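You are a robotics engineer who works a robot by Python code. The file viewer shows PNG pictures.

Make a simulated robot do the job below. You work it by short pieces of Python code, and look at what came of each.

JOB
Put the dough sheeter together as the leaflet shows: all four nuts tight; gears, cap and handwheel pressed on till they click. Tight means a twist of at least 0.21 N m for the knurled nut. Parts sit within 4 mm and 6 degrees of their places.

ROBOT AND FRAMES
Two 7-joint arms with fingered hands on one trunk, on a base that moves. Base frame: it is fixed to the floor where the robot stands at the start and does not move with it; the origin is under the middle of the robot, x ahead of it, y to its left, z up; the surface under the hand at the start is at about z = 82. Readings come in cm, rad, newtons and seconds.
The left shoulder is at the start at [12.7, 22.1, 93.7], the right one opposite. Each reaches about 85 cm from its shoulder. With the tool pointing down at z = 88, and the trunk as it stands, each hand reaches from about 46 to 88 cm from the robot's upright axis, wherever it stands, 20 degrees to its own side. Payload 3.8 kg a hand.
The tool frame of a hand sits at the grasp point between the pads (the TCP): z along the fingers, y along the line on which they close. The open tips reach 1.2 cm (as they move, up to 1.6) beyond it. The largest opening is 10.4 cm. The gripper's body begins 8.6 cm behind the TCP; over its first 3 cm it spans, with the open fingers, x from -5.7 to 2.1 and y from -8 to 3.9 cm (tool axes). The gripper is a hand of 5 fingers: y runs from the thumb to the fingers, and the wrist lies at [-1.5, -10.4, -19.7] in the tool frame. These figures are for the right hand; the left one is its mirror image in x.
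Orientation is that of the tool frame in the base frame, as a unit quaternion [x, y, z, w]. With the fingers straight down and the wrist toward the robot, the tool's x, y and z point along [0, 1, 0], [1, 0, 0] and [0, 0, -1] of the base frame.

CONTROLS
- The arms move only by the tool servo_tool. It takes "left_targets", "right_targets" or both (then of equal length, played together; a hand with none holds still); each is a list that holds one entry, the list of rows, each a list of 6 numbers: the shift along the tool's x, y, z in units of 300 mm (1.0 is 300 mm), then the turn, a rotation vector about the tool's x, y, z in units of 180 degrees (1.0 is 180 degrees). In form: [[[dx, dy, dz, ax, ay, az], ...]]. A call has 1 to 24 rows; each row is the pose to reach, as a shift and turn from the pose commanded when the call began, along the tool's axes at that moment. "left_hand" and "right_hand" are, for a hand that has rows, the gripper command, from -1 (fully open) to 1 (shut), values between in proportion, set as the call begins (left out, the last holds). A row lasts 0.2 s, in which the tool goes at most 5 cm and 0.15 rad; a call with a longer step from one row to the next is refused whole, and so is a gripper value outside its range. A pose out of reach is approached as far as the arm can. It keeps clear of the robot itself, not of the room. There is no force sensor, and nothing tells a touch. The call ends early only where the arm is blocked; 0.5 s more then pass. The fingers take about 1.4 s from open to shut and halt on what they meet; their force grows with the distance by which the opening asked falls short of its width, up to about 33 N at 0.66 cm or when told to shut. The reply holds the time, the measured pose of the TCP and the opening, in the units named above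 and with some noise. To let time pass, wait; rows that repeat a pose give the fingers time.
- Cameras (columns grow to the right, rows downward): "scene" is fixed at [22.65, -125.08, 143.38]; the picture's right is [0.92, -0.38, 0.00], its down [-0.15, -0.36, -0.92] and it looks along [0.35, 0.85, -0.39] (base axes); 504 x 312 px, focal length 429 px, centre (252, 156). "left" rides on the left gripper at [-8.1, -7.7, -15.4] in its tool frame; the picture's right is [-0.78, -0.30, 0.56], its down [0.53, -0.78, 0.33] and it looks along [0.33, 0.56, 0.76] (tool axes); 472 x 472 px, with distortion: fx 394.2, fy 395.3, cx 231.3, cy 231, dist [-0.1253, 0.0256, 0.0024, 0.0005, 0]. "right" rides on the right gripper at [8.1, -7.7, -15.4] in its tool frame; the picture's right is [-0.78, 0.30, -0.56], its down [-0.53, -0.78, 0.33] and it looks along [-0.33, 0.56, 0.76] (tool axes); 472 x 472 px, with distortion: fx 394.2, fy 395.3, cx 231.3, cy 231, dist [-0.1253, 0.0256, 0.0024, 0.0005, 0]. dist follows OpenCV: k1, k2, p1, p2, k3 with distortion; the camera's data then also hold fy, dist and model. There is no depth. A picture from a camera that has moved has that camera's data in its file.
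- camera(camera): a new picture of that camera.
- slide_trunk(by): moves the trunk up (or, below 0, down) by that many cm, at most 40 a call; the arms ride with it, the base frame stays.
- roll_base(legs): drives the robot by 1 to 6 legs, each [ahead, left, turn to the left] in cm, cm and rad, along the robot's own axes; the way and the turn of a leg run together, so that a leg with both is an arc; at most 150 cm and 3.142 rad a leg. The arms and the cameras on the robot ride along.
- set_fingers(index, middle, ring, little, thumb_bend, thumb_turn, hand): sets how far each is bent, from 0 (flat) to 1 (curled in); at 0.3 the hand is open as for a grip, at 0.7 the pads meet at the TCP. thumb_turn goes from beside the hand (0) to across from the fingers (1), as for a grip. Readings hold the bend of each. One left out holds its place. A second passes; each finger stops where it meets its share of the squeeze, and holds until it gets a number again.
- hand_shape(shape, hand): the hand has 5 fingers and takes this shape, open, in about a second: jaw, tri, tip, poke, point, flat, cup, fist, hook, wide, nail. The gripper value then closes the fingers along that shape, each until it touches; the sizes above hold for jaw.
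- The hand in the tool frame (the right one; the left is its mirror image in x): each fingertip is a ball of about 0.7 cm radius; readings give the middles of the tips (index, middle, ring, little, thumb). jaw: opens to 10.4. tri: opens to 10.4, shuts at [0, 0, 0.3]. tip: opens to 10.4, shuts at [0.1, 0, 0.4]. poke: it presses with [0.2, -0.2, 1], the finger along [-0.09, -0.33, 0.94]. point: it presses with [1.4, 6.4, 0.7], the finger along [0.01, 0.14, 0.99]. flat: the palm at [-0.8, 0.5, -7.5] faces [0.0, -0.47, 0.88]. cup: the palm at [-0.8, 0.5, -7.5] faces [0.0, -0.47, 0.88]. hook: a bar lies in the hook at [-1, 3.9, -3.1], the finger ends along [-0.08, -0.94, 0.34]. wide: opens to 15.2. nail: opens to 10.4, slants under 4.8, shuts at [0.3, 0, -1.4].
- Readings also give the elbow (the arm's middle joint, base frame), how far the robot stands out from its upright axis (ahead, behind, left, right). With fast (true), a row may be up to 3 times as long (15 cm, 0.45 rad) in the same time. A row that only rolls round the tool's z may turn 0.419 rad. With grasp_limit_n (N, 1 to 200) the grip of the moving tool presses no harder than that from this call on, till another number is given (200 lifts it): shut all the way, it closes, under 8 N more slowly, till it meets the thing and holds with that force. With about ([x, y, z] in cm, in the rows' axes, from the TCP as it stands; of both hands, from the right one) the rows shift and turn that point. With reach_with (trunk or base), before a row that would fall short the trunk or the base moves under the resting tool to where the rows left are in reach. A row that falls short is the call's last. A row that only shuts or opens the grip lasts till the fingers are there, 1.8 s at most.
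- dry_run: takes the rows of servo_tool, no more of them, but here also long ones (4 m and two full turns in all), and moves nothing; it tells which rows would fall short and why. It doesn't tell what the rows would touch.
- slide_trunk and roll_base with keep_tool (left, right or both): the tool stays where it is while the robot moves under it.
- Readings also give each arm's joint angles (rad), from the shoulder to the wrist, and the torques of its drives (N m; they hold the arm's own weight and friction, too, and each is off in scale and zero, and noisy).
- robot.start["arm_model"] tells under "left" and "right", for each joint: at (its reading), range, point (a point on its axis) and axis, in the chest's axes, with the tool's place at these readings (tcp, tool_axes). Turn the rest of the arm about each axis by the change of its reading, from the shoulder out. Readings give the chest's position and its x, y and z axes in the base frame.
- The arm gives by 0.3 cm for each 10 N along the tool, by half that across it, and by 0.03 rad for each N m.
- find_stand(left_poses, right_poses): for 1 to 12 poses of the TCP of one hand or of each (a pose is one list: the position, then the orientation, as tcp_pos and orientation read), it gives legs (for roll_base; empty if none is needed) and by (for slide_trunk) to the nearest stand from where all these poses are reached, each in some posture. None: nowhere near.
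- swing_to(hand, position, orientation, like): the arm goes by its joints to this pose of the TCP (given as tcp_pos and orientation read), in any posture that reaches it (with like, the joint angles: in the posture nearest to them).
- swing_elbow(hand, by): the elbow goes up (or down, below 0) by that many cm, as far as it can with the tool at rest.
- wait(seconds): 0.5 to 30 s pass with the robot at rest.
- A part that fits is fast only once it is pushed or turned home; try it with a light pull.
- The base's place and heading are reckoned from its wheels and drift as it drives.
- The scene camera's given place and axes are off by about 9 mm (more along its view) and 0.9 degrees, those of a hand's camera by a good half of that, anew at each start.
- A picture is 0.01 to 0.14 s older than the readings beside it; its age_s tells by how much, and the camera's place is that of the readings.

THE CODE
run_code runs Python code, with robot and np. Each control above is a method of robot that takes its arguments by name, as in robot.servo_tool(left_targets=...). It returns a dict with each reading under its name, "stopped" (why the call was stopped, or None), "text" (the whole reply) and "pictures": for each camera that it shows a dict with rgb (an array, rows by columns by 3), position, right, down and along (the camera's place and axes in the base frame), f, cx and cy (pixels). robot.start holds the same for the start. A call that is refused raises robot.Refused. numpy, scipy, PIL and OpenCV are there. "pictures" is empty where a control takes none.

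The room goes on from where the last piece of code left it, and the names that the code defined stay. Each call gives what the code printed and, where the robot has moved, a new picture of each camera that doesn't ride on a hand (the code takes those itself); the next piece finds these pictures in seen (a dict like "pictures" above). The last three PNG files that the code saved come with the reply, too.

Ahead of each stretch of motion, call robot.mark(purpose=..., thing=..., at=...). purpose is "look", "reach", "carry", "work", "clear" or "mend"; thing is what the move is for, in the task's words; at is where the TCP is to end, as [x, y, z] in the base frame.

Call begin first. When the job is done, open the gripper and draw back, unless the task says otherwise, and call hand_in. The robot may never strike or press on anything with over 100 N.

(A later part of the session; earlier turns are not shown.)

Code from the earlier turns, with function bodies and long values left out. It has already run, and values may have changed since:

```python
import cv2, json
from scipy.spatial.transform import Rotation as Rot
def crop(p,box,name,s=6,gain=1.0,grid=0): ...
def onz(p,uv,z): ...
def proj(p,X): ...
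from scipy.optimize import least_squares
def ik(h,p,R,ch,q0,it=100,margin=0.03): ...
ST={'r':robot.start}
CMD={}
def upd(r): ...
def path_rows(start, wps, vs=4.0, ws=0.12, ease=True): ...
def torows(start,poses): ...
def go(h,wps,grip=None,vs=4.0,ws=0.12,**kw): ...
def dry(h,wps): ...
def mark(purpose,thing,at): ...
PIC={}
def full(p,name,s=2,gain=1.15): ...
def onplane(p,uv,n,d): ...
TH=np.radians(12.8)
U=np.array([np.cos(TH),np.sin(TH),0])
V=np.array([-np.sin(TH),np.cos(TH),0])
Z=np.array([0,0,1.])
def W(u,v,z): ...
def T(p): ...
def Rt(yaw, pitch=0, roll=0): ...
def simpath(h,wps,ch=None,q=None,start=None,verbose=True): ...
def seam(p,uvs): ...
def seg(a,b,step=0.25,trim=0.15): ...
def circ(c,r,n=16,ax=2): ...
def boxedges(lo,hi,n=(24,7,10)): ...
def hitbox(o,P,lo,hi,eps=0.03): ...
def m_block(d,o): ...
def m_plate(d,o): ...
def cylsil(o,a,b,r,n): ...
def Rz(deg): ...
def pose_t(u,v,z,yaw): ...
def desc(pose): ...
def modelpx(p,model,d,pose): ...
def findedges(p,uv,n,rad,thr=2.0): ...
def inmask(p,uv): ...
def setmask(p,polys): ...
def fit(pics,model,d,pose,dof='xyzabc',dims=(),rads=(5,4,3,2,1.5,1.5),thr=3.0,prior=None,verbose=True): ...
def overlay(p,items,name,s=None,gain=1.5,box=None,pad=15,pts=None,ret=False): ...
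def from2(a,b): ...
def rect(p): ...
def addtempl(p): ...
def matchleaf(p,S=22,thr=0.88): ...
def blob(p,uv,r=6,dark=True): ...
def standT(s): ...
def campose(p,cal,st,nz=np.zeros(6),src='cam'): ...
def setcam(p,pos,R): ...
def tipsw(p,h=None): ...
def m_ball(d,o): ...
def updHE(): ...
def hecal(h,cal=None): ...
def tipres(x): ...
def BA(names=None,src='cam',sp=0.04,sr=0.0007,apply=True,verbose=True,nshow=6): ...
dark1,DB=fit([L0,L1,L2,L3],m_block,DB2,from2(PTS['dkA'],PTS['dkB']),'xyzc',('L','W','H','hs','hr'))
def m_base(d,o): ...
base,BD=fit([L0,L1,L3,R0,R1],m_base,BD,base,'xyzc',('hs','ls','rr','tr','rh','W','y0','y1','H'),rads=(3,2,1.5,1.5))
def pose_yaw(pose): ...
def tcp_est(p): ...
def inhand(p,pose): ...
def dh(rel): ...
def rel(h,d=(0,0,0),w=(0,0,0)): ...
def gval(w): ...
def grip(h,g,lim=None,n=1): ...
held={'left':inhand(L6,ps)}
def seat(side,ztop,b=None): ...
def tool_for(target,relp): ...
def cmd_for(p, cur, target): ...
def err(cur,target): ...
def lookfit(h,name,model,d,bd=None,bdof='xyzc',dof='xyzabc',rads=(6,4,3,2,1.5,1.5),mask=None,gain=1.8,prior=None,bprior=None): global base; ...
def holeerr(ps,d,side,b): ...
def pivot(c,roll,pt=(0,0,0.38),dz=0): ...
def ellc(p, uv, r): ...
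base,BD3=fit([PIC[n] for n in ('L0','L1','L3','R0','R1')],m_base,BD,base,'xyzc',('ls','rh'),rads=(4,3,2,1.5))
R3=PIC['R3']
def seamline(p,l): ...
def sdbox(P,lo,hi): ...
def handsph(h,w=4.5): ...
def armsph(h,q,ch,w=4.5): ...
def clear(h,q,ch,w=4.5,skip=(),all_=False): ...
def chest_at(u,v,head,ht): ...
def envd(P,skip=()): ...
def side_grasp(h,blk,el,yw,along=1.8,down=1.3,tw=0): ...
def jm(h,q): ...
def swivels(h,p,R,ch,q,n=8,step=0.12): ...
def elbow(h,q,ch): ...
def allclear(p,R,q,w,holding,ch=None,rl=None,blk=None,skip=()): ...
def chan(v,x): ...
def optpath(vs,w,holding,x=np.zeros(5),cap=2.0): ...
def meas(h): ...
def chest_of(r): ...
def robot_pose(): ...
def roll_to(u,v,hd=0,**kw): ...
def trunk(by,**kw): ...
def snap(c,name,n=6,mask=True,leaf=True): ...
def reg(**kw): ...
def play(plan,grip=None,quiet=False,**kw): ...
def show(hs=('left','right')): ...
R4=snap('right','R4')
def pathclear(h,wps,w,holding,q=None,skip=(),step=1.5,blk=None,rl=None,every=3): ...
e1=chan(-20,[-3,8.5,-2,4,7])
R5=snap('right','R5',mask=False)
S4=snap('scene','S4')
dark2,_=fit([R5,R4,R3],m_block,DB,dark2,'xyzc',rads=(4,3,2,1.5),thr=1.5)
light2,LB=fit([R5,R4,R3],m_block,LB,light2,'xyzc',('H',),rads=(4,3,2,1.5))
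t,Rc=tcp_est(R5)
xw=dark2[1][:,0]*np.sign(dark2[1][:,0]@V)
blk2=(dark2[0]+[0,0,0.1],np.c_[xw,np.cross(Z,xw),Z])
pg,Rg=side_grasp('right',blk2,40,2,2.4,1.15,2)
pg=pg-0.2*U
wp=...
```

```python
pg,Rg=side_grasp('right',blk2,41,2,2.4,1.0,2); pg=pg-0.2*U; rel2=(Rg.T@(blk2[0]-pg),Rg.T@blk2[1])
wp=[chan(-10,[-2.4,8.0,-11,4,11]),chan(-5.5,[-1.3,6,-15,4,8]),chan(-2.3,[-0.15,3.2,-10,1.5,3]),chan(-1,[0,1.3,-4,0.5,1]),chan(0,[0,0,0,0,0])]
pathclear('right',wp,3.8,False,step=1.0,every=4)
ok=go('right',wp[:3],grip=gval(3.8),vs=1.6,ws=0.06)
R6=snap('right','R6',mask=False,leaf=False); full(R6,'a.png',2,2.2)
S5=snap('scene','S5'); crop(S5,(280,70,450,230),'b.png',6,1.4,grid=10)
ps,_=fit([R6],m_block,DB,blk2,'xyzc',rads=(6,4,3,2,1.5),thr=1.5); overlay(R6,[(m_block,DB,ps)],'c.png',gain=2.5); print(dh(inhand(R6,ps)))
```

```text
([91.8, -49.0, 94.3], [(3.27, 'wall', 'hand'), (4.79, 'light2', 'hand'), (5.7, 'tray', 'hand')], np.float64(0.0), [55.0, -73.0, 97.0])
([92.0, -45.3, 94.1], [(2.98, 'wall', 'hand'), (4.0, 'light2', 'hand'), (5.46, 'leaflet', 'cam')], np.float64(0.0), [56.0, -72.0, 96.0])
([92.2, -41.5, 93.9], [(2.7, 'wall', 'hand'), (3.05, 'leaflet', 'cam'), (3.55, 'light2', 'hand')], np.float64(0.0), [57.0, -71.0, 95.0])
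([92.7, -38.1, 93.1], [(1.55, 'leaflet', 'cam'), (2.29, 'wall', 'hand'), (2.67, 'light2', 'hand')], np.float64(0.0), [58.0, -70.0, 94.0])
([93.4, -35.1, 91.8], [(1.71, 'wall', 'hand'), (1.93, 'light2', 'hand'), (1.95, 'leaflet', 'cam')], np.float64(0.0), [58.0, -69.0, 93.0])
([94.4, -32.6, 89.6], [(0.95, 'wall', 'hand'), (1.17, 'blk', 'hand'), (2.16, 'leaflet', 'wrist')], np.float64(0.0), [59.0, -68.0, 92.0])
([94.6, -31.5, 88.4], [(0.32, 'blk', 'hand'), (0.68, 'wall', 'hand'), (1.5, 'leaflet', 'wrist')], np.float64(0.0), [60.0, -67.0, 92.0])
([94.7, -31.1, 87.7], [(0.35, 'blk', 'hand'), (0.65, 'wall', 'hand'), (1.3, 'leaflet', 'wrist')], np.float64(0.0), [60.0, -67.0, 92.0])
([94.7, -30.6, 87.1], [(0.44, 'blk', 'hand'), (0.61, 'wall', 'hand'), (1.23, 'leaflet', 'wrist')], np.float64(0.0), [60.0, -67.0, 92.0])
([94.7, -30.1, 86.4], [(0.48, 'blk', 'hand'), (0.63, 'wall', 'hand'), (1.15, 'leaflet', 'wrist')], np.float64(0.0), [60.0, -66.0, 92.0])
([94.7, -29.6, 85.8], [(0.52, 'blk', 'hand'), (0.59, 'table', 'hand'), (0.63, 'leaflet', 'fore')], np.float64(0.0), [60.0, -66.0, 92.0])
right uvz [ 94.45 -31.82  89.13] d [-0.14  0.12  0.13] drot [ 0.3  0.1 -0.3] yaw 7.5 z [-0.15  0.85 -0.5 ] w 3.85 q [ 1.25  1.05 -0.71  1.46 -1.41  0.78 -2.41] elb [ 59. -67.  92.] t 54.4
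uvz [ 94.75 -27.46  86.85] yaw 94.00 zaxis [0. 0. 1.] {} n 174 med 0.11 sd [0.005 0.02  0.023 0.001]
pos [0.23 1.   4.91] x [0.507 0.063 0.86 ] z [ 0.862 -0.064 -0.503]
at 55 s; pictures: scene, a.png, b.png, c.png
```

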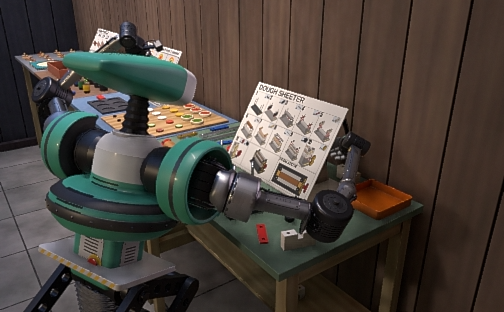

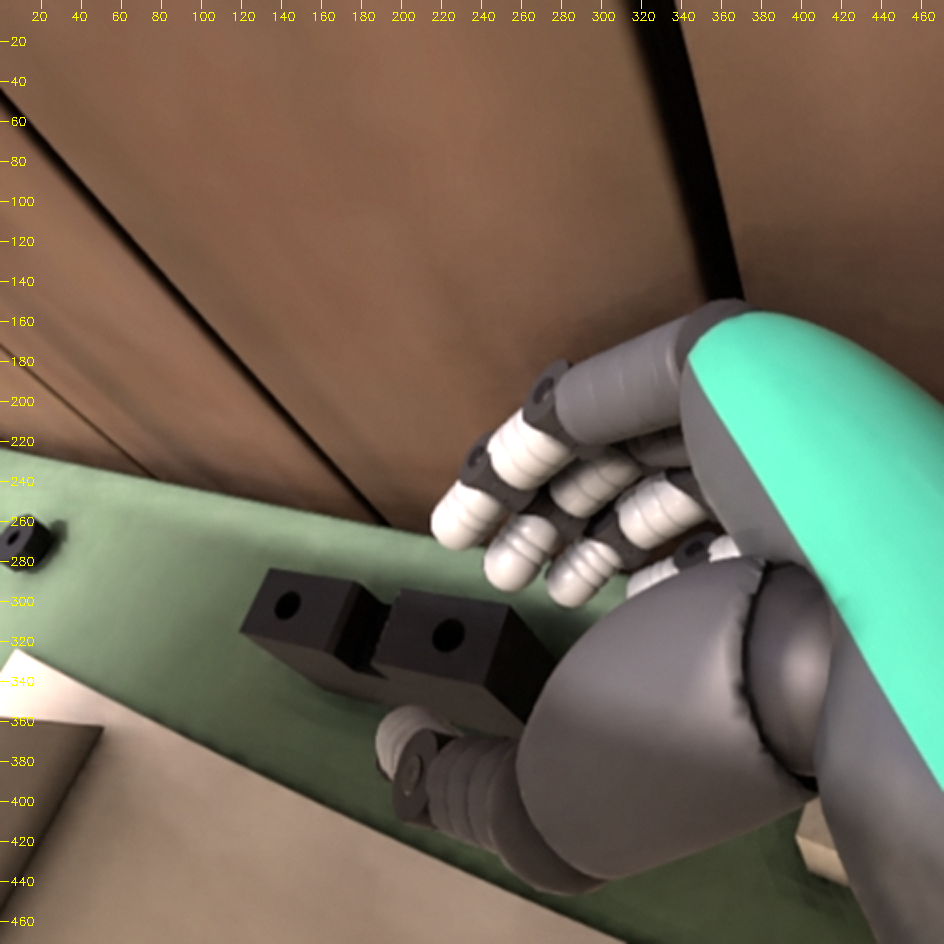

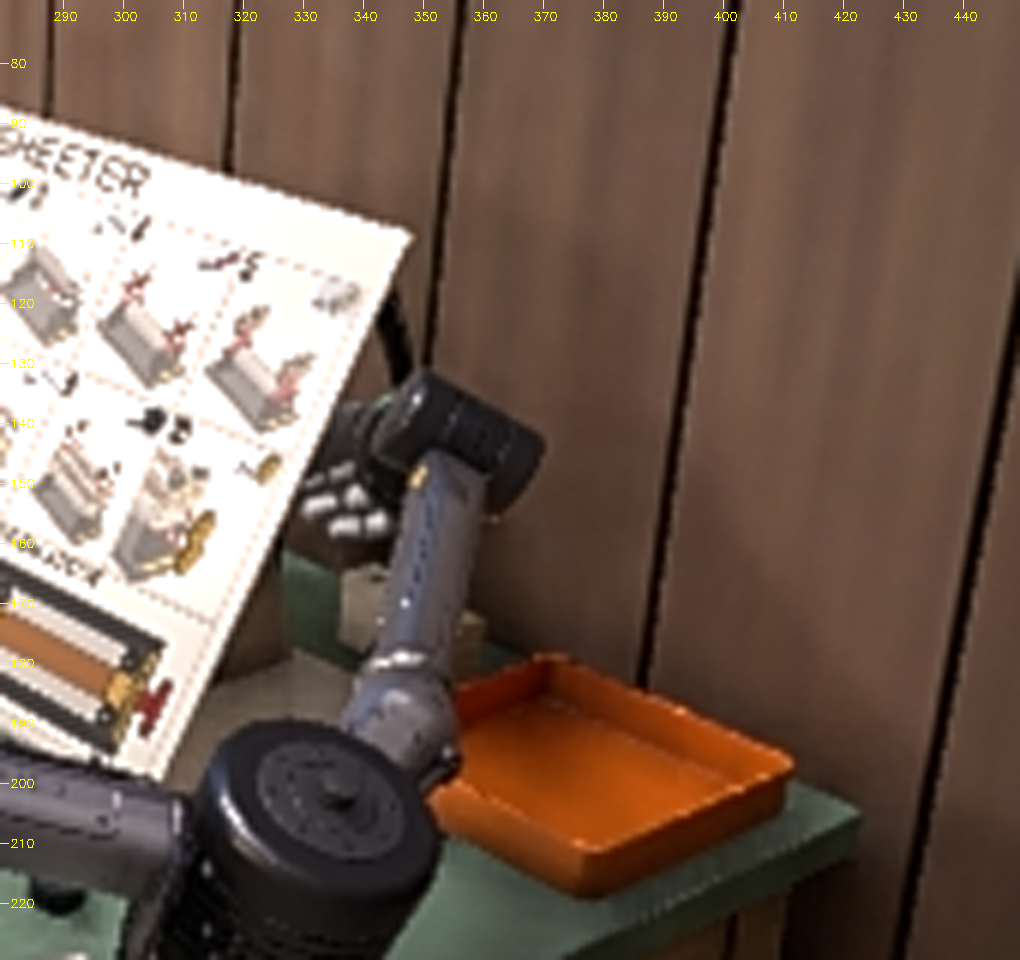

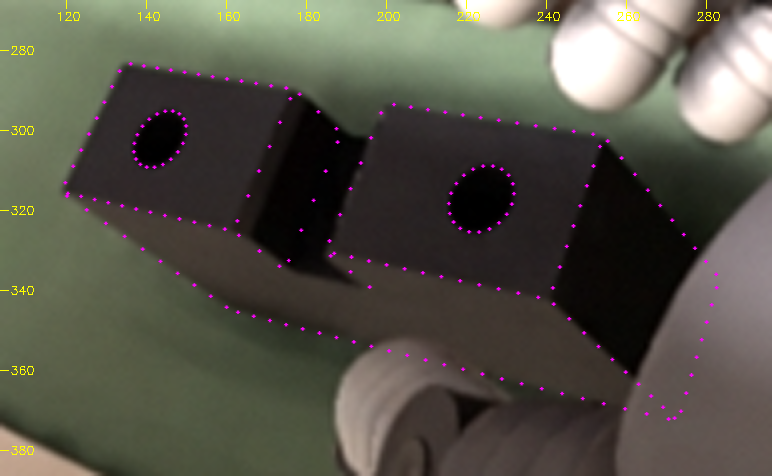

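```python
t,Rc=tcp_est(R6); off=CMD['right'][0]-t; print(T(off).round(2))
blk2=(ps[0],blk2[1]); pg,Rg=side_grasp('right',blk2,41,2,2.3,1.05,2); pg=pg-0.2*U+off
ok=go('right',[chan(-1,[0,1.3,-4,0.5,1]),chan(0,[0,0,0,0,0])],vs=0.9,ws=0.05)
R7=snap('right','R7',mask=False,leaf=False); ps,_=fit([R7],m_block,DB,blk2,'xyzc',rads=(4,3,2,1.5),thr=1.5); print(dh(inhand(R7,ps)))
def fingers(h,**kw):
    r=upd(robot.set_fingers(hand=h,**kw)); print(r['stopped'],r[h+'_gripper_width'],r[h+'_bend'],r[h+'_fingertips']); return r
print(ST['r']['right_bend'])
if ok and np.linalg.norm(ps[0]-blk2[0])<0.5:
    fingers('right',index=0.72,middle=0.72,thumb_bend=0.72); show(['right'])
R8=snap('right','R8',mask=False,leaf=False); full(R8,'a.png',2,2.5)
ps,_=fit([R8],m_block,DB,ps,'xyzabc',rads=(8,6,4,3,2,1.5),thr=1.5); print(dh(inhand(R8,ps))); overlay(R8,[(m_block,DB,ps)],'b.png',gain=3)
```

```text
[ 0.11 -0.05 -0.19]
right uvz [ 94.66 -29.71  85.79] d [-0.16  0.09  0.18] drot [ 0.2 -0.6 -0.9] yaw 5.2 z [-0.08  0.75 -0.65] w 3.89 q [ 1.31  1.02 -0.83  1.51 -1.7   0.78 -2.25] elb [ 60. -66.  92.] t 58.5
uvz [ 94.74 -27.43  86.87] yaw 93.87 zaxis [0. 0. 1.] {} n 167 med 0.10 sd [0.005 0.011 0.016 0.001]
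pos [2.35 0.37 1.12] x [0.656 0.022 0.754] z [ 0.755 -0.025 -0.656]
[0.56, 0.56, 0.55, 0.55, 0.54, 1.0]
None 1.64 [0.55, 0.56, 0.55, 0.55, 0.73, 1.0] [[0.84, 2.29, 0.68], [-1.07, 2.21, 0.82], [-2.79, 2.61, -0.01], [-4.34, 2.94, -1.17], [0.34, -0.82, 0.49]]
right uvz [ 94.93 -29.88  85.68] d [ 0.11 -0.08  0.07] drot [ 0.1  0.  -0. ] yaw 6.0 z [-0.1   0.75 -0.65] w 1.64 q [ 1.32  1.   -0.82  1.48 -1.67  0.8  -2.28] elb [ 60. -66.  92.] t 60.1
uvz [ 95.05 -27.3   87.09] yaw 92.37 zaxis [0.053 0.012 0.999] {} n 96 med 0.36 sd [0.018 0.03  0.047 0.006 0.005 0.004]
pos [2.6  0.37 1.21] x [0.646 0.061 0.761] z [ 0.761  0.021 -0.648]
at 60 s; pictures: scene, a.png, b.png
```

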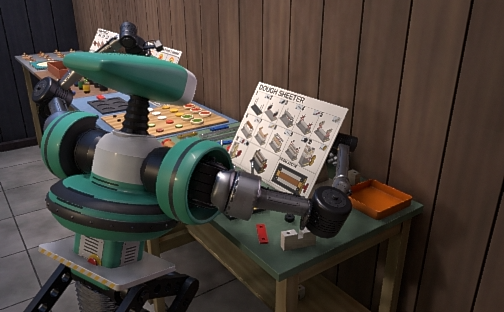

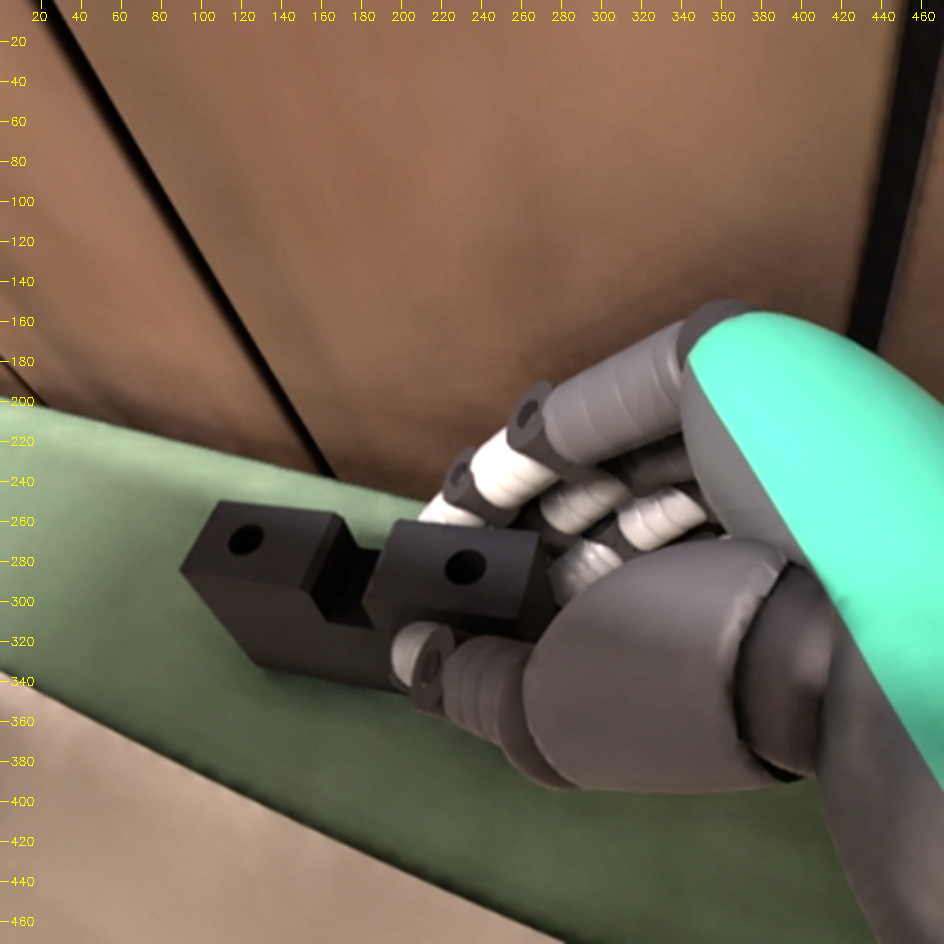

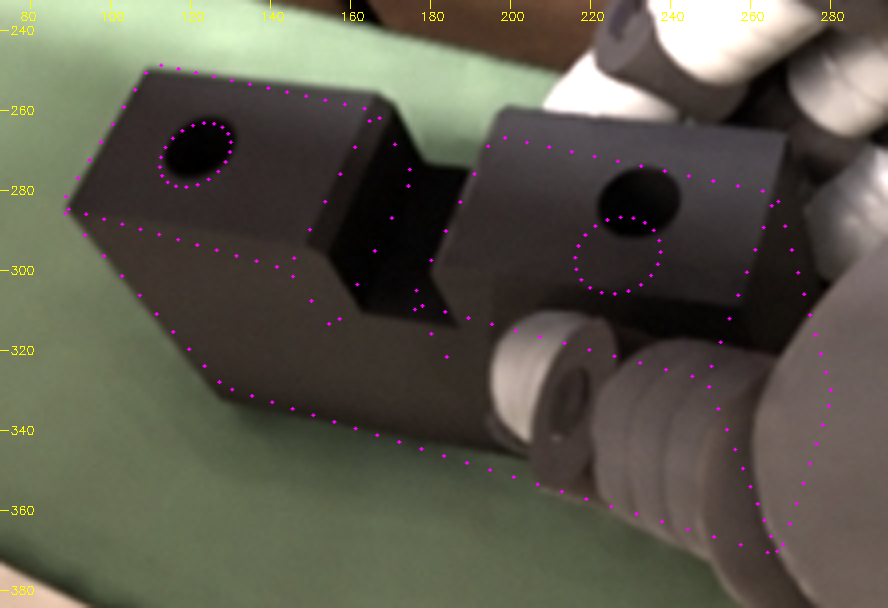

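```python
def pnp(p,pairs,pose):
    A=np.array([a for a,_ in pairs],float); B=np.array([b for _,b in pairs],float)
    f=lambda x:(pose[0]+x[:3],Rot.from_rotvec(x[3:]).as_matrix()@pose[1])
    s=least_squares(lambda x:np.r_[(proj(p,f(x)[0]+A@f(x)[1].T)-B).ravel(),x[:3]*0.3,x[3:]*3],np.zeros(6)); print('pnp res',np.abs(s.fun[:-6]).max().round(1)); return f(s.x)
ps=pnp(R8,[((2.8,0,0),(122.5,269.5)),((-2.8,0,0),(232.5,283)),((4.2,-1.1,0),(109,249.5)),((4.2,1.1,0),(89.5,285)),((4.2,1.1,-4.8),(128,332)),((-4.2,-1.1,0),(269,265.5)),((-4.2,1.1,0),(258.5,309))],ps)
MR2=[[(193,325),(205,308),(228,312),(232,318),(262,320),(280,295),(272,280),(272,255),(240,258),(205,258),(220,225),(270,185),(360,145),(472,200),(472,472),(410,472),(380,400),(270,398),(205,362)]]
setmask(R8,MR2); ps,_=fit([R8],m_block,DB,ps,'xyzabc',rads=(3,2,1.5),thr=1.5); held['right']=inhand(R8,ps); print(dh(held['right'])); overlay(R8,[(m_block,DB,ps)],'b.png',gain=3)
wo=[chan(-0.3,[-0.4,1.5,-2,0.5,1]),chan(-2,[-1.0,4.3,-12.9,3,3.8]),chan(-6,[-1.7,7,-21,4,7]),chan(-12,[-2.2,7.6,-14,2.4,4]),chan(-20,[-2.4,7.5,-4,0.7,0.4]),chan(-27,[-6,10,0,0,0])]
pathclear('right',wo,2.9,True,step=1.0,every=4,rl=held['right'])
```

```text
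pnp res 0.5
uvz [ 95.45 -27.26  87.03] yaw 98.20 zaxis [0.096 0.015 0.995] {} n 148 med 0.11 sd [0.012 0.021 0.034 0.004 0.003 0.002]
pos [2.56 0.77 1.24] x [ 0.651 -0.041  0.758] z [ 0.759  0.064 -0.648]
([94.6, -29.9, 86.4], [(0.44, 'table', 'blk'), (0.85, 'leaflet', 'fore'), (0.95, 'wall', 'hand')], np.float64(0.0), [60.0, -66.0, 92.0])
([94.0, -31.4, 89.2], [(1.35, 'leaflet', 'wrist'), (1.47, 'wall', 'hand'), (2.47, 'light2', 'hand')], np.float64(0.0), [59.0, -67.0, 92.0])
([93.4, -34.2, 91.5], [(1.8, 'leaflet', 'cam'), (1.95, 'wall', 'hand'), (2.28, 'light2', 'hand')], np.float64(0.0), [58.0, -69.0, 92.0])
([93.0, -37.5, 92.8], [(1.63, 'leaflet', 'cam'), (2.21, 'light2', 'hand'), (2.37, 'wall', 'hand')], np.float64(0.0), [57.0, -70.0, 93.0])
([92.7, -40.9, 93.1], [(2.69, 'light2', 'blk'), (2.79, 'leaflet', 'cam'), (2.8, 'wall', 'hand')], np.float64(0.0), [56.0, -72.0, 94.0])
([92.6, -44.5, 93.2], [(2.82, 'light2', 'blk'), (2.93, 'wall', 'hand'), (4.11, 'wedge', 'blk')], np.float64(0.0), [54.0, -73.0, 96.0])
([92.5, -48.0, 93.1], [(3.0, 'light2', 'blk'), (3.04, 'wall', 'hand'), (4.29, 'wedge', 'blk')], np.float64(0.0), [53.0, -74.0, 97.0])
([91.6, -51.4, 93.7], [(3.74, 'light2', 'blk'), (3.92, 'wall', 'hand'), (4.81, 'tray', 'blk')], np.float64(0.0), [52.0, -75.0, 99.0])
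([90.0, -54.5, 94.8], [(5.02, 'light2', 'blk'), (5.55, 'wall', 'hand'), (5.96, 'tray', 'blk')], np.float64(0.0), [50.0, -76.0, 102.0])
([88.8, -56.8, 95.6], [(6.39, 'light2', 'blk'), (6.77, 'wall', 'hand'), (6.81, 'tray', 'blk')], np.float64(0.0), [48.0, -77.0, 104.0])
at 60 s; pictures: b.png
```

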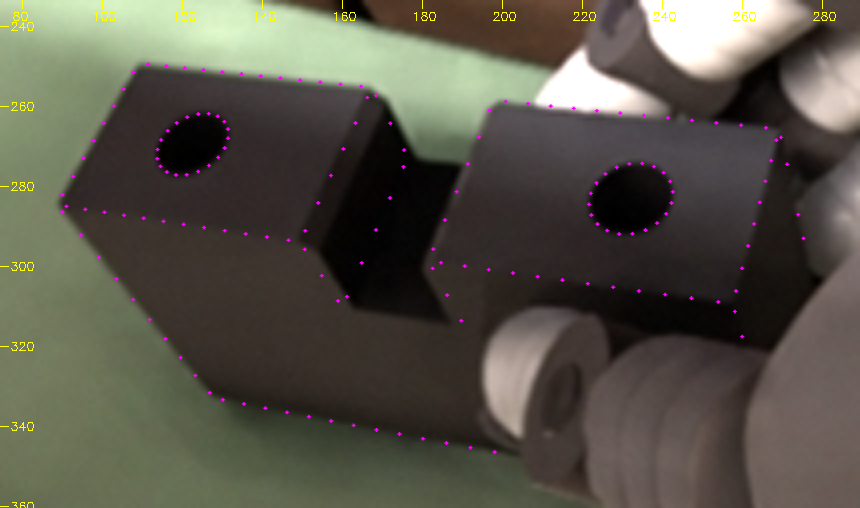

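```python
def partfit(h,name,model,d,mask=None,rads=(5,4,3,2,1.5),thr=1.5,dof='xyzabc',out='a.png',gain=2.2,leaf=True,prior=None):
    p=snap(h,name,mask=False,leaf=leaf)
    if mask: setmask(p,mask)
    t,R=tcp_est(p); ps=(t+R@held[h][0],R@held[h][1]); old=held[h]
    ps,_=fit([p],model,d,ps,dof,rads=rads,thr=thr,prior=prior); held[h]=inhand(p,ps); sh=np.linalg.norm(held[h][0]-old[0]); print(' in hand',dh(held[h]),'shift %.2f'%sh)
    if out: overlay(p,[(model,d,ps)],out,gain=gain)
    return p,ps,sh
mark('carry','second dark bearing block',W(53,-39.8,87.4))
ok=go('right',wo[:2],vs=1.2,ws=0.06)
R9,ps,sh=partfit('right','R9',m_block,DB,MR2,leaf=False,gain=3)
if ok and sh<0.4:
    go('right',wo[2:],vs=2.0,ws=0.07)
    R10,ps,sh=partfit('right','R10',m_block,DB,MR2,out='b.png',gain=3); full(R10,'c.png',2,1.8)
```

```text
right uvz [ 93.97 -31.89  89.93] d [ 0.14 -0.09  0.02] drot [ 0.2  0.2 -0.2] yaw 9.2 z [-0.18  0.87 -0.46] w 1.77 q [ 1.22  1.05 -0.67  1.46 -1.33  0.79 -2.45] elb [ 59. -67.  92.] t 62.1
uvz [ 94.74 -29.15  91.13] yaw 98.24 zaxis [ 0.203 -0.217  0.955] {} n 70 med 0.28 sd [0.021 0.041 0.052 0.009 0.007 0.005]
 in hand pos [2.39 1.14 1.71] x [ 0.665 -0.003  0.747] z [ 0.744  0.092 -0.662] shift 0.62
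at 62 s; pictures: scene, a.png
```

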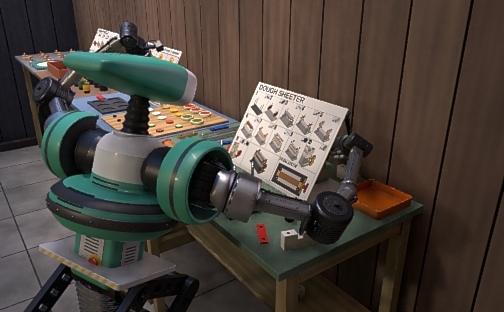

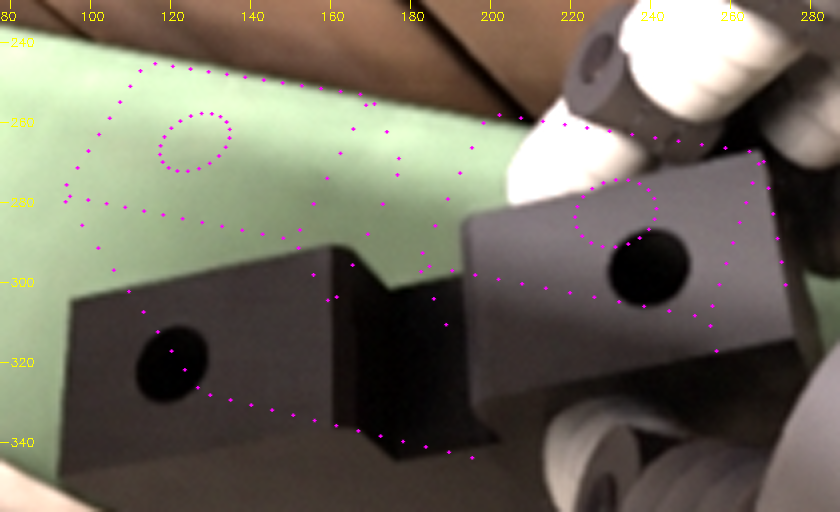

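```python
print(ST['r']['right_fingertips'],ST['r']['right_bend'])
R9=snap('right','R9',mask=False,leaf=False); full(R9,'a.png',2,2.5)
ps=pnp(R9,[((2.8,0,0),(120.3,320.5)),((-2.8,0,0),(239.5,296)),((4.2,-1.1,0),(95,304.5)),((4.2,1.1,0),(91.5,348)),((-4.2,-1.1,0),(268,267)),((-4.2,1.1,0),(275.5,314))],ps); print(desc(ps),dh(inhand(R9,ps)))
overlay(R9,[(m_block,DB,ps)],'b.png',gain=3)
```

```text
[[0.75, 1.65, 0.46], [-1.08, 2.23, 1.1], [-2.69, 2.93, 0.06], [-4.34, 2.94, -1.17], [-0.79, -1.2, 0.2]] [0.61, 0.55, 0.54, 0.55, 0.66, 1.0]
pnp res 0.6
uvz [ 93.16 -30.21  91.08] yaw 120.86 zaxis [ 0.021 -0.222  0.975] pos [ 1.85 -0.58  1.07] x [ 0.572 -0.376  0.729] z [ 0.76  -0.09  -0.643]
at 64 s; pictures: a.png, b.png
```

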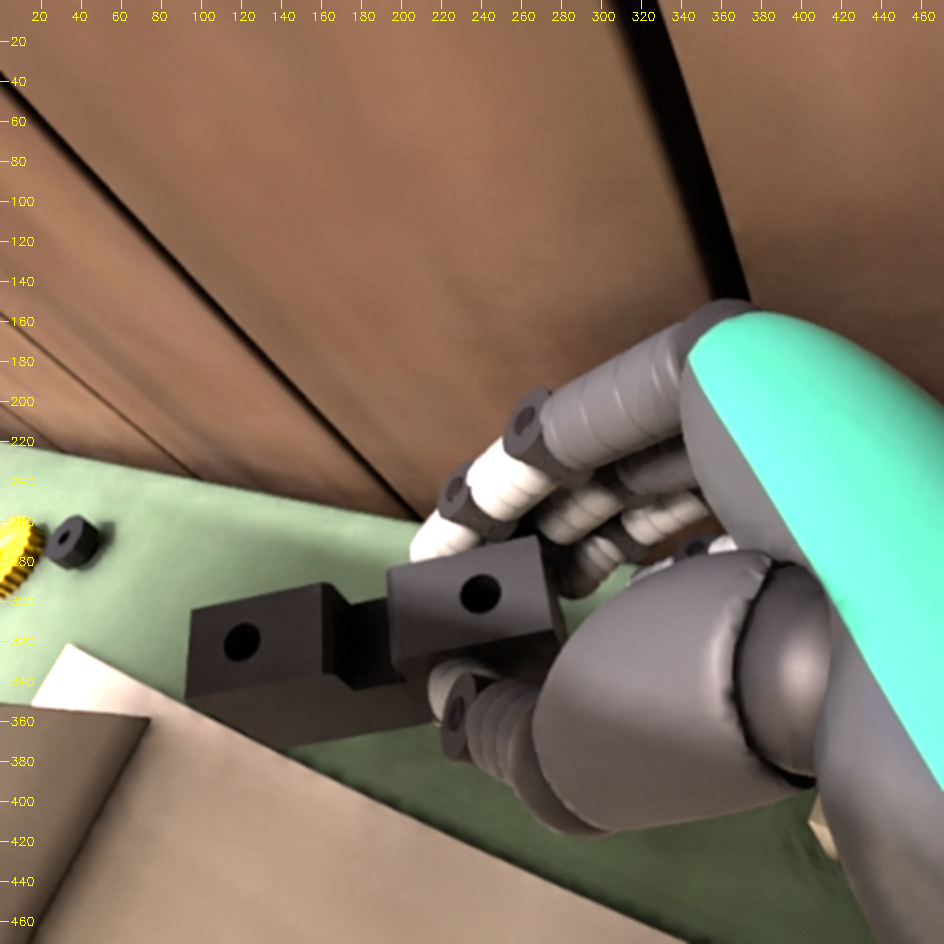

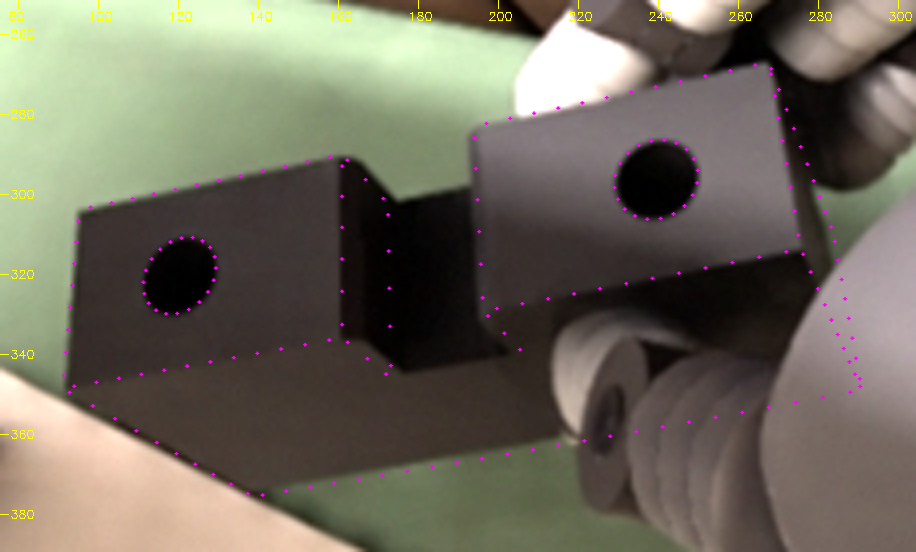

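```python
MR2=[[(212,345),(216,330),(232,327),(250,335),(270,338),(284,318),(275,290),(272,262),(204,279),(204,268),(220,225),(270,185),(360,145),(472,200),(472,472),(410,472),(380,410),(290,420),(220,382)]]
setmask(R9,MR2); ps,_=fit([R9],m_block,DB,ps,'xyzabc',rads=(3,2,1.5),thr=1.5); held['right']=inhand(R9,ps); print(dh(held['right']))
pathclear('right',wo[2:],2.9,True,step=1.0,every=5,rl=held['right'])
ok=go('right',wo[2:],vs=2.0,ws=0.07)
R10,ps,sh=partfit('right','R10',m_block,DB,MR2,out='b.png',gain=3); print(ST['r']['right_fingertips'])
for (u,v,hd,ht) in [(11,-22,0,16),(11,-12,0,16),(5,-12,0,16),(3,-20,0,16),(8,-12,-15,16),(11,-8,-25,16),(6,-8,-10,16),(5,-15,-15,16)]:
    ch=chest_at(u,v,hd,ht); out=[]; q=[2.2,0.5,-2.0,2.2,-2.0,1.9,0.3]
    for z in (BD['rh']+DB['H']+2,DB['H']):
        p,R=tool_for(seat(-1,z),held['right']); q,e=ik('right',p,R,ch,q,it=200,margin=0.05); out.append((round(float(e),3),q.round(2).tolist()))
    print((u,v,hd,ht),out)
```

```text
uvz [ 93.18 -30.18  91.01] yaw 121.56 zaxis [ 0.013 -0.246  0.969] {} n 147 med 0.16 sd [0.006 0.024 0.03  0.005 0.005 0.004]
pos [ 1.8  -0.55  1.13] x [ 0.582 -0.387  0.715] z [ 0.744 -0.102 -0.66 ]
([93.7, -32.6, 90.5], [(1.75, 'wall', 'hand'), (1.97, 'leaflet', 'cam'), (2.41, 'wedge', 'blk')], np.float64(0.0), [59.0, -68.0, 92.0])
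([93.1, -36.7, 92.7], [(1.61, 'leaflet', 'cam'), (2.06, 'light2', 'hand'), (2.25, 'wall', 'hand')], np.float64(0.0), [57.0, -70.0, 92.0])
([92.7, -40.9, 93.1], [(2.22, 'light2', 'blk'), (2.3, 'wedge', 'blk'), (2.79, 'leaflet', 'cam')], np.float64(0.0), [56.0, -72.0, 94.0])
([92.5, -45.4, 93.2], [(2.13, 'wedge', 'blk'), (2.39, 'light2', 'blk'), (2.96, 'wall', 'hand')], np.float64(0.0), [54.0, -73.0, 96.0])
([92.4, -49.8, 93.1], [(2.86, 'light2', 'blk'), (3.1, 'wall', 'hand'), (3.81, 'tray', 'blk')], np.float64(0.0), [53.0, -74.0, 98.0])
([90.4, -53.7, 94.5], [(4.86, 'light2', 'blk'), (5.14, 'wall', 'hand'), (5.28, 'tray', 'blk')], np.float64(0.0), [50.0, -76.0, 101.0])
([88.8, -56.8, 95.6], [(6.19, 'leaflet', 'blk'), (6.33, 'tray', 'blk'), (6.77, 'wall', 'hand')], np.float64(0.0), [48.0, -77.0, 104.0])
right uvz [ 88.87 -56.82  95.44] d [ 0.05 -0.02 -0.17] drot [ 0.  -0.   0.2] yaw 6.3 z [-0.1   0.75 -0.65] w 1.77 q [ 0.92  1.74 -0.53  1.45 -0.68  0.96 -2.97] elb [ 48. -76. 104.] t 70.3
R10 leaf pts 0
uvz [ 88.17 -54.9   96.01] yaw 118.49 zaxis [-0.058 -0.014  0.998] {} n 146 med 0.11 sd [0.008 0.014 0.028 0.004 0.003 0.002]
 in hand pos [ 1.81 -0.51  1.13] x [ 0.583 -0.378  0.719] z [ 0.748 -0.096 -0.657] shift 0.03
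[[0.75, 1.71, 0.49], [-1.08, 2.23, 1.1], [-2.69, 2.93, 0.06], [-4.34, 2.94, -1.17], [-0.79, -1.2, 0.2]]
(11, -22, 0, 16) [(0.0, [2.45, 0.39, -2.09, 2.18, -1.44, 1.96, 0.78]), (0.0, [2.14, 0.2, -2.31, 2.1, -1.66, 1.76, 1.03])]
(11, -12, 0, 16) [(0.0, [2.56, 0.75, -2.26, 2.37, -1.68, 1.96, 0.6]), (0.0, [2.18, 0.57, -2.45, 2.28, -1.94, 1.77, 0.91])]
(5, -12, 0, 16) [(0.0, [2.42, 0.72, -2.2, 2.15, -1.8, 1.95, 0.46]), (0.0, [2.1, 0.59, -2.36, 2.07, -2.0, 1.77, 0.73])]
(3, -20, 0, 16) [(0.0, [2.35, 0.43, -2.11, 1.96, -1.66, 1.95, 0.54]), (0.0, [2.06, 0.31, -2.28, 1.88, -1.83, 1.78, 0.77])]
(8, -12, -15, 16) [(0.0, [2.25, 0.46, -1.97, 2.04, -1.85, 1.96, 0.4]), (0.0, [1.98, 0.34, -2.18, 1.96, -2.05, 1.81, 0.64])]
(11, -8, -25, 16) [(0.0, [2.21, 0.43, -1.92, 2.04, -1.94, 1.91, 0.3]), (0.0, [1.95, 0.3, -2.15, 1.96, -2.16, 1.78, 0.54])]
(6, -8, -10, 16) [(0.0, [2.26, 0.67, -2.03, 2.08, -1.95, 1.95, 0.31]), (0.0, [1.97, 0.56, -2.21, 2.0, -2.16, 1.8, 0.56])]
(5, -15, -15, 16) [(0.0, [2.21, 0.33, -1.95, 1.88, -1.84, 1.96, 0.38]), (0.0, [1.94, 0.22, -2.14, 1.8, -2.02, 1.81, 0.59])]
at 70 s; pictures: scene, b.png
```

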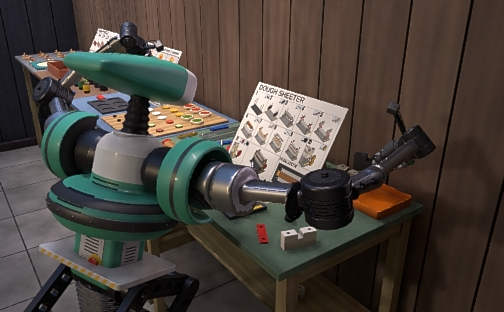

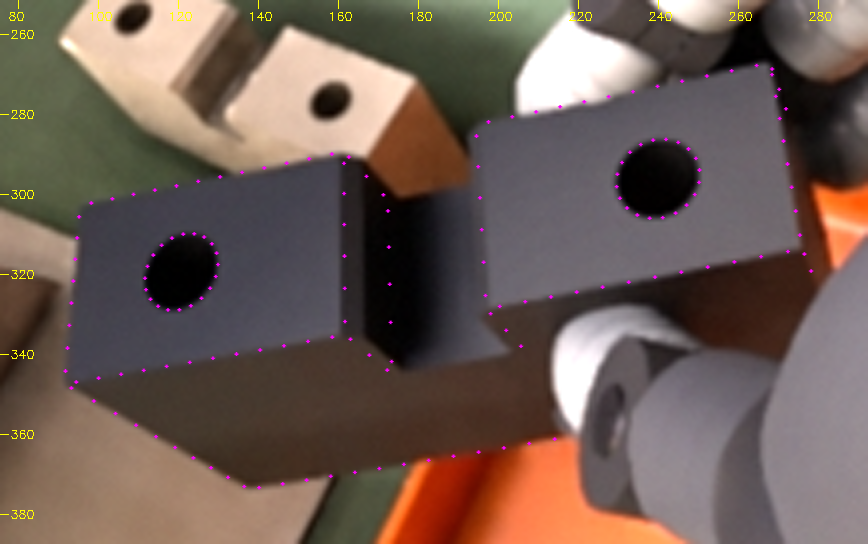

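```python
def chest_at(u,v,head,ht):
    x=np.interp(ht,[-5,0,5,16,26,40],[11,8.85,6.3,1.6,0,0]); z=np.interp(ht,[-5,0,5,16,26,40],[89.3,95.35,101.5,113.6,123.7,137.7]); pt=np.interp(ht,[-5,0,5,16,26,40],[0.52,0.428,0.33,0.161,0.06,0.0]); Rh=Rz(head+np.degrees(TH))
    return W(u,v,z)+Rh@[x,0,0],Rh@Rot.from_euler('y',pt).as_matrix()
def bestq(h,p,R,ch,q):
    q,e=ik(h,p,R,ch,q,it=200,margin=0.0)
    if e>2e-3: return None
    return max(swivels(h,p,R,ch,q,10,0.12),key=lambda q:jm(h,q))
for st in [(11,-22,0,16),(11,-22,0,24),(8,-22,0,22),(11,-18,-10,22),(8,-18,-10,22),(5,-20,0,16),(11,-14,-20,20)]:
    ch=chest_at(*st); out=[]
    for z in (BD['rh']+DB['H']+2,DB['H']):
        p,R=tool_for(seat(-1,z),held['right']); q=bestq('right',p,R,ch,[2.2,0.5,-2.0,2.2,-2.0,1.9,0.3]); out.append(None if q is None else (round(jm('right',q),2),q.round(2).tolist(),elbow('right',q,ch).round(0).tolist()))
    print(st,out)
```

```text
(11, -22, 0, 16) [(0.27, [2.67, 0.25, -2.26, 2.18, -1.31, 1.74, 0.73], [35.0, -49.0, 135.0]), (0.23, [2.17, 0.18, -2.34, 2.1, -1.63, 1.72, 1.03], [44.0, -47.0, 123.0])]
(11, -22, 0, 24) [(0.26, [2.31, 0.2, -2.31, 2.13, -1.49, 1.71, 0.89], [39.0, -48.0, 138.0]), (0.21, [1.75, 0.21, -2.32, 1.91, -1.89, 1.8, 1.03], [44.0, -48.0, 122.0])]
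(8, -22, 0, 22) [(0.27, [2.35, 0.23, -2.29, 2.06, -1.51, 1.74, 0.78], [36.0, -49.0, 136.0]), (0.22, [1.87, 0.19, -2.34, 1.87, -1.83, 1.74, 0.95], [42.0, -48.0, 123.0])]
(11, -18, -10, 22) [(0.3, [2.38, 0.17, -2.26, 2.1, -1.56, 1.68, 0.73], [34.0, -47.0, 137.0]), (0.24, [1.83, 0.16, -2.3, 1.91, -1.95, 1.77, 0.89], [40.0, -48.0, 122.0])]
(8, -18, -10, 22) [(0.3, [2.33, 0.17, -2.26, 1.99, -1.6, 1.69, 0.66], [32.0, -47.0, 136.0]), (0.27, [1.83, 0.15, -2.29, 1.81, -1.96, 1.74, 0.81], [37.0, -48.0, 122.0])]
(5, -20, 0, 16) [(0.25, [2.57, 0.31, -2.3, 2.03, -1.47, 1.76, 0.59], [31.0, -49.0, 133.0]), (0.22, [2.12, 0.27, -2.34, 1.95, -1.76, 1.73, 0.84], [38.0, -48.0, 122.0])]
(11, -14, -20, 20) [(0.35, [2.4, 0.15, -2.2, 2.04, -1.65, 1.66, 0.57], [29.0, -46.0, 135.0]), (0.28, [1.9, 0.11, -2.27, 1.89, -2.01, 1.72, 0.74], [35.0, -47.0, 122.0])]
at 70 s; pictures: none, as the robot has not moved
```

```python
ch=chest_at(9,-20,-4,17); q=np.array(ST['r']['left_joint angles'])
q,_=simpath('left',[(W(63.5,4,85.5),Rt(0))],ch,q,(W(56,-2,119),Rt(-4)))
q,_=simpath('left',[(W(63.5,4,100),Rt(0)),(W(60,-8,104),Rt(-95)),(W(56,-30.3,102),Rt(-186)),(W(56,-30.3,88),Rt(-186))],ch,q,(W(63.5,4,85.5),Rt(0))); print(elbow('left',q,ch),clear('left',q,ch,all_=True,skip=('sheeter',))[:3])
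mark('carry','second dark bearing block',W(53,-39.8,87.4))
trunk(12)
if not ST['r']['stopped']: roll_to(9,-20,-4)
R11,ps,sh=partfit('right','R11',m_block,DB,MR2,out='b.png',gain=3); L14=snap('left','L14'); reg(nshow=2)
```

```text
sim worst 0.0001 q [ 1.63  1.25 -1.73  2.01  0.86 -0.98  1.08]
sim worst 0.0046 q [ 1.84 -0.34 -2.38  0.53  2.78 -1.8  -2.49]
[ 41.87737079 -11.92643095 114.99899368] [(4.8, 'table', 'hand'), (12.3, 'leaflet', 'hand'), (12.3, 'wedge', 'hand')]
trunk None [-22.0, 23.6] [ 20.6 -32.6 114.4] [0.1247, 0.086, 0.9885]
left uvz [ 52.96   3.95 118.99] d [0. 0. 0.] drot [0. 0. 0.] yaw 21.7 z [-0.01 -0.01 -1.  ] w 9.15 q [ 1.71  0.94 -0.74  2.    1.34 -1.96  0.85] elb [ 25.  17. 116.] t 72.4
right uvz [ 88.95 -56.73 107.09] d [0. 0. 0.] drot [0. 0. 0.] yaw 5.8 z [-0.1   0.75 -0.65] w 1.77 q [ 0.83  1.38 -0.33  1.29 -1.15  1.13 -2.82] elb [ 49. -76. 111.] t 72.4
rolled None [] [  8.8 -20.2   0. ] head -3.0 [60.3, 37.4, 52.4, 66.5]
left uvz [ 55.32  -1.23 119.16] d [0. 0. 0.] drot [0. 0. 0.] yaw -3.5 z [-0. -0. -1.] w 9.15 q [ 1.72  0.94 -0.74  2.    1.34 -1.96  0.85] elb [ 35.  23. 116.] t 74.8
right uvz [ 62.17 -71.51 107.2 ] d [0. 0. 0.] drot [0. 0. 0.] yaw -19.4 z [ 0.23  0.72 -0.65] w 1.76 q [ 0.83  1.38 -0.33  1.29 -1.15  1.13 -2.82] elb [ 18. -71. 111.] t 74.8
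R11 leaf pts 3
uvz [ 62.28 -69.55 108.06] yaw 92.67 zaxis [-0.054  0.014  0.998] {} n 148 med 0.11 sd [0.012 0.009 0.025 0.004 0.002 0.002]
 in hand pos [ 1.8  -0.48  1.14] x [ 0.583 -0.377  0.72 ] z [ 0.749 -0.093 -0.656] shift 0.04
L14 leaf pts 26
cam cost 192 n 775 tips [-0.3 -0.7 -0.5 -0.5 -0.3 -0.9 -0.6 -0.8  0.2  0.1 -0.3  0.3 -0.1  0.7
  0.3  0.7]
left [-0.3   0.26  0.6 ] [ 0.34 -0.05  0.33] sd [0.05 0.05 0.06] [0.05 0.05 0.05]
right [ 0.1  -0.16  1.31] [-0.43  0.24 -0.1 ] sd [0.05 0.06 0.06] [0.05 0.06 0.07]
stands {1: [0.0, 0.0, 0.0], 2: [-0.061, 0.034, 0.003], 3: [-0.12, -0.234, -0.005]}
  R11 3 med 0.02 max 0.0 [-0.01  0.02  0.01] [0.02 0.01 0.01]
  L14 26 med 0.03 max 0.2 [ 0.01 -0.02 -0.04] [-0.02  0.   -0.  ]
at 77 s; pictures: scene, b.png
```

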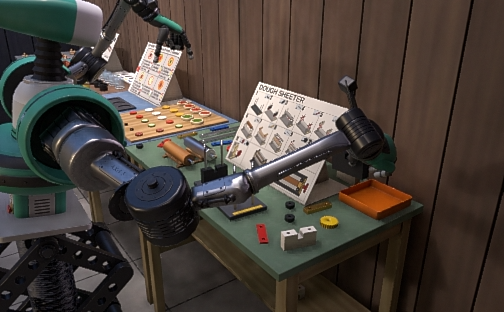

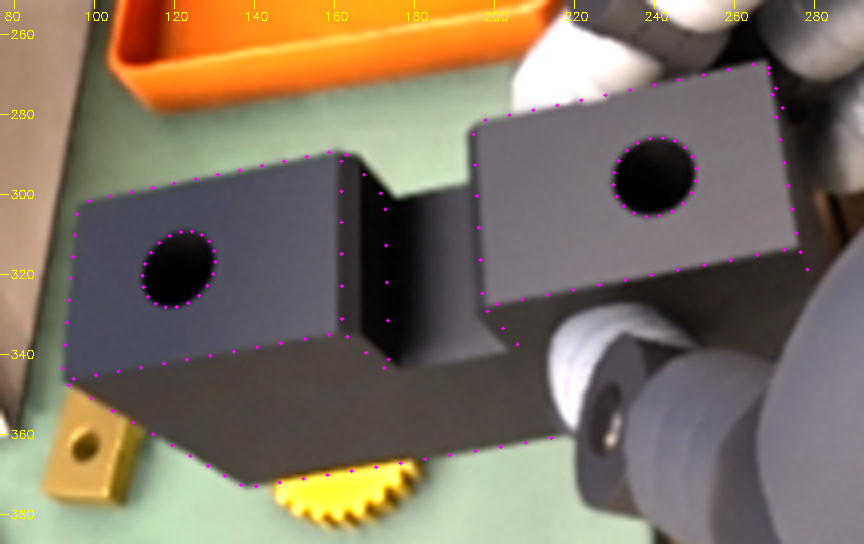

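```python
base,_=fit([PIC[n] for n in ('L0','L1','L3','R0','R1')],m_base,BD,base,'xyzc',rads=(3,2,1.5))
tgt=seat(-1,BD['rh']+DB['H']+3.0); c=cmd_for(R11,ps,tgt); poses=path_rows(CMD['right'],[c],4,0.12); print(len(poses))
d=robot.dry_run(right_targets=[[[float(x) for x in row] for row in torows(CMD['right'],poses+[(c[0]-[0,0,k],c[1]) for k in (4,8,12,16.3)])]]); print(d['text'])
```

```text
uvz [ 55.95 -30.34  83.48] yaw -6.11 zaxis [0. 0. 1.] {} n 921 med 0.17 sd [0.004 0.003 0.013 0.   ]
15
every row is in reach
right fingertips at the last pose, as now bent (base frame): [[60.6, -27.6, 87.9], [59.7, -27.7, 86.0], [57.8, -27.8, 85.5], [55.9, -27.2, 85.1], [60.2, -24.4, 87.2]]
at 79 s; pictures: scene
```

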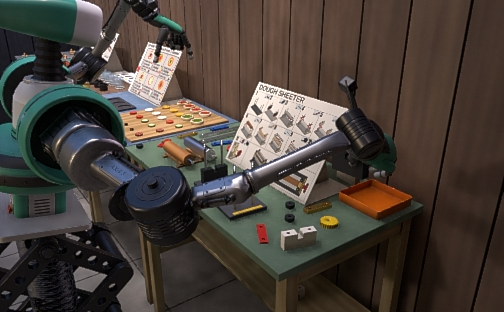

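```python
go('right',[c],vs=3.5,ws=0.11)
BDL=dict(BD,z0=[0,4.8])
def lookfit(h,name,model,d,bd=None,bdof='xyzc',dof='xyzabc',rads=(6,4,3,2,1.5,1.5),brads=(8,6,4,3,2,1.5),mask=None,gain=1.8,prior=None,bprior=None,thr=1.5,bmask=None):
    p,ps,sh=partfit(h,name,model,d,mask,rads,thr,dof,'a.png',gain,prior=prior)
    q=dict(p); uv,_,_=modelpx(p,model,d,ps); m=p['mask'].copy(); cv2.fillConvexPoly(m,cv2.convexHull(uv.astype(np.int32)),1)
    for poly in (bmask or []): cv2.fillPoly(m,[np.array(poly,np.int32)],1)
    q['mask']=cv2.dilate(m,np.ones((7,7),np.uint8)); p['q']=q
    b,_=fit([q],m_base,bd or BD,base,bdof,rads=brads,prior=bprior)
    overlay(q,[(m_base,bd or BD,b)],'b.png',gain=gain,box=(0,100,472,472),s=3)
    return p,ps,b
R12,ps,b=lookfit('right','R12',m_block,DB,BDL,mask=MR2)
print(err(ps,seat(-1,BD['rh']+DB['H'],b))); print(holeerr(ps,DB,-1,b))
```

```text
right uvz [ 53.02 -38.59 104.06] d [0.13 0.04 0.21] drot [-0.3  0.1  0.1] yaw -118.7 z [ 0.69 -0.31 -0.66] w 1.7 q [ 2.32  0.38 -2.02  2.08 -1.58  2.01  0.67] elb [ 36. -52. 129.] t 85.6
R12 leaf pts 3
uvz [ 54.99 -39.1  104.66] yaw -6.71 zaxis [ 0.018 -0.007  1.   ] {} n 152 med 0.14 sd [0.009 0.013 0.03  0.002 0.005 0.002]
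 in hand pos [ 1.8  -0.5   1.16] x [ 0.573 -0.373  0.73 ] z [ 0.761 -0.09  -0.643] shift 0.03
uvz [ 55.92 -30.12  83.72] yaw -5.93 zaxis [0. 0. 1.] {} n 66 med 0.09 sd [0.031 0.047 0.096 0.006]
err xyz [1.000e-03 4.710e-01 2.726e+00] rot [ 0.31  1.05 -0.79]
[[-0.088  0.459  2.675]
 [-0.087  0.536  2.778]]
at 86 s; pictures: scene, a.png, b.png
```

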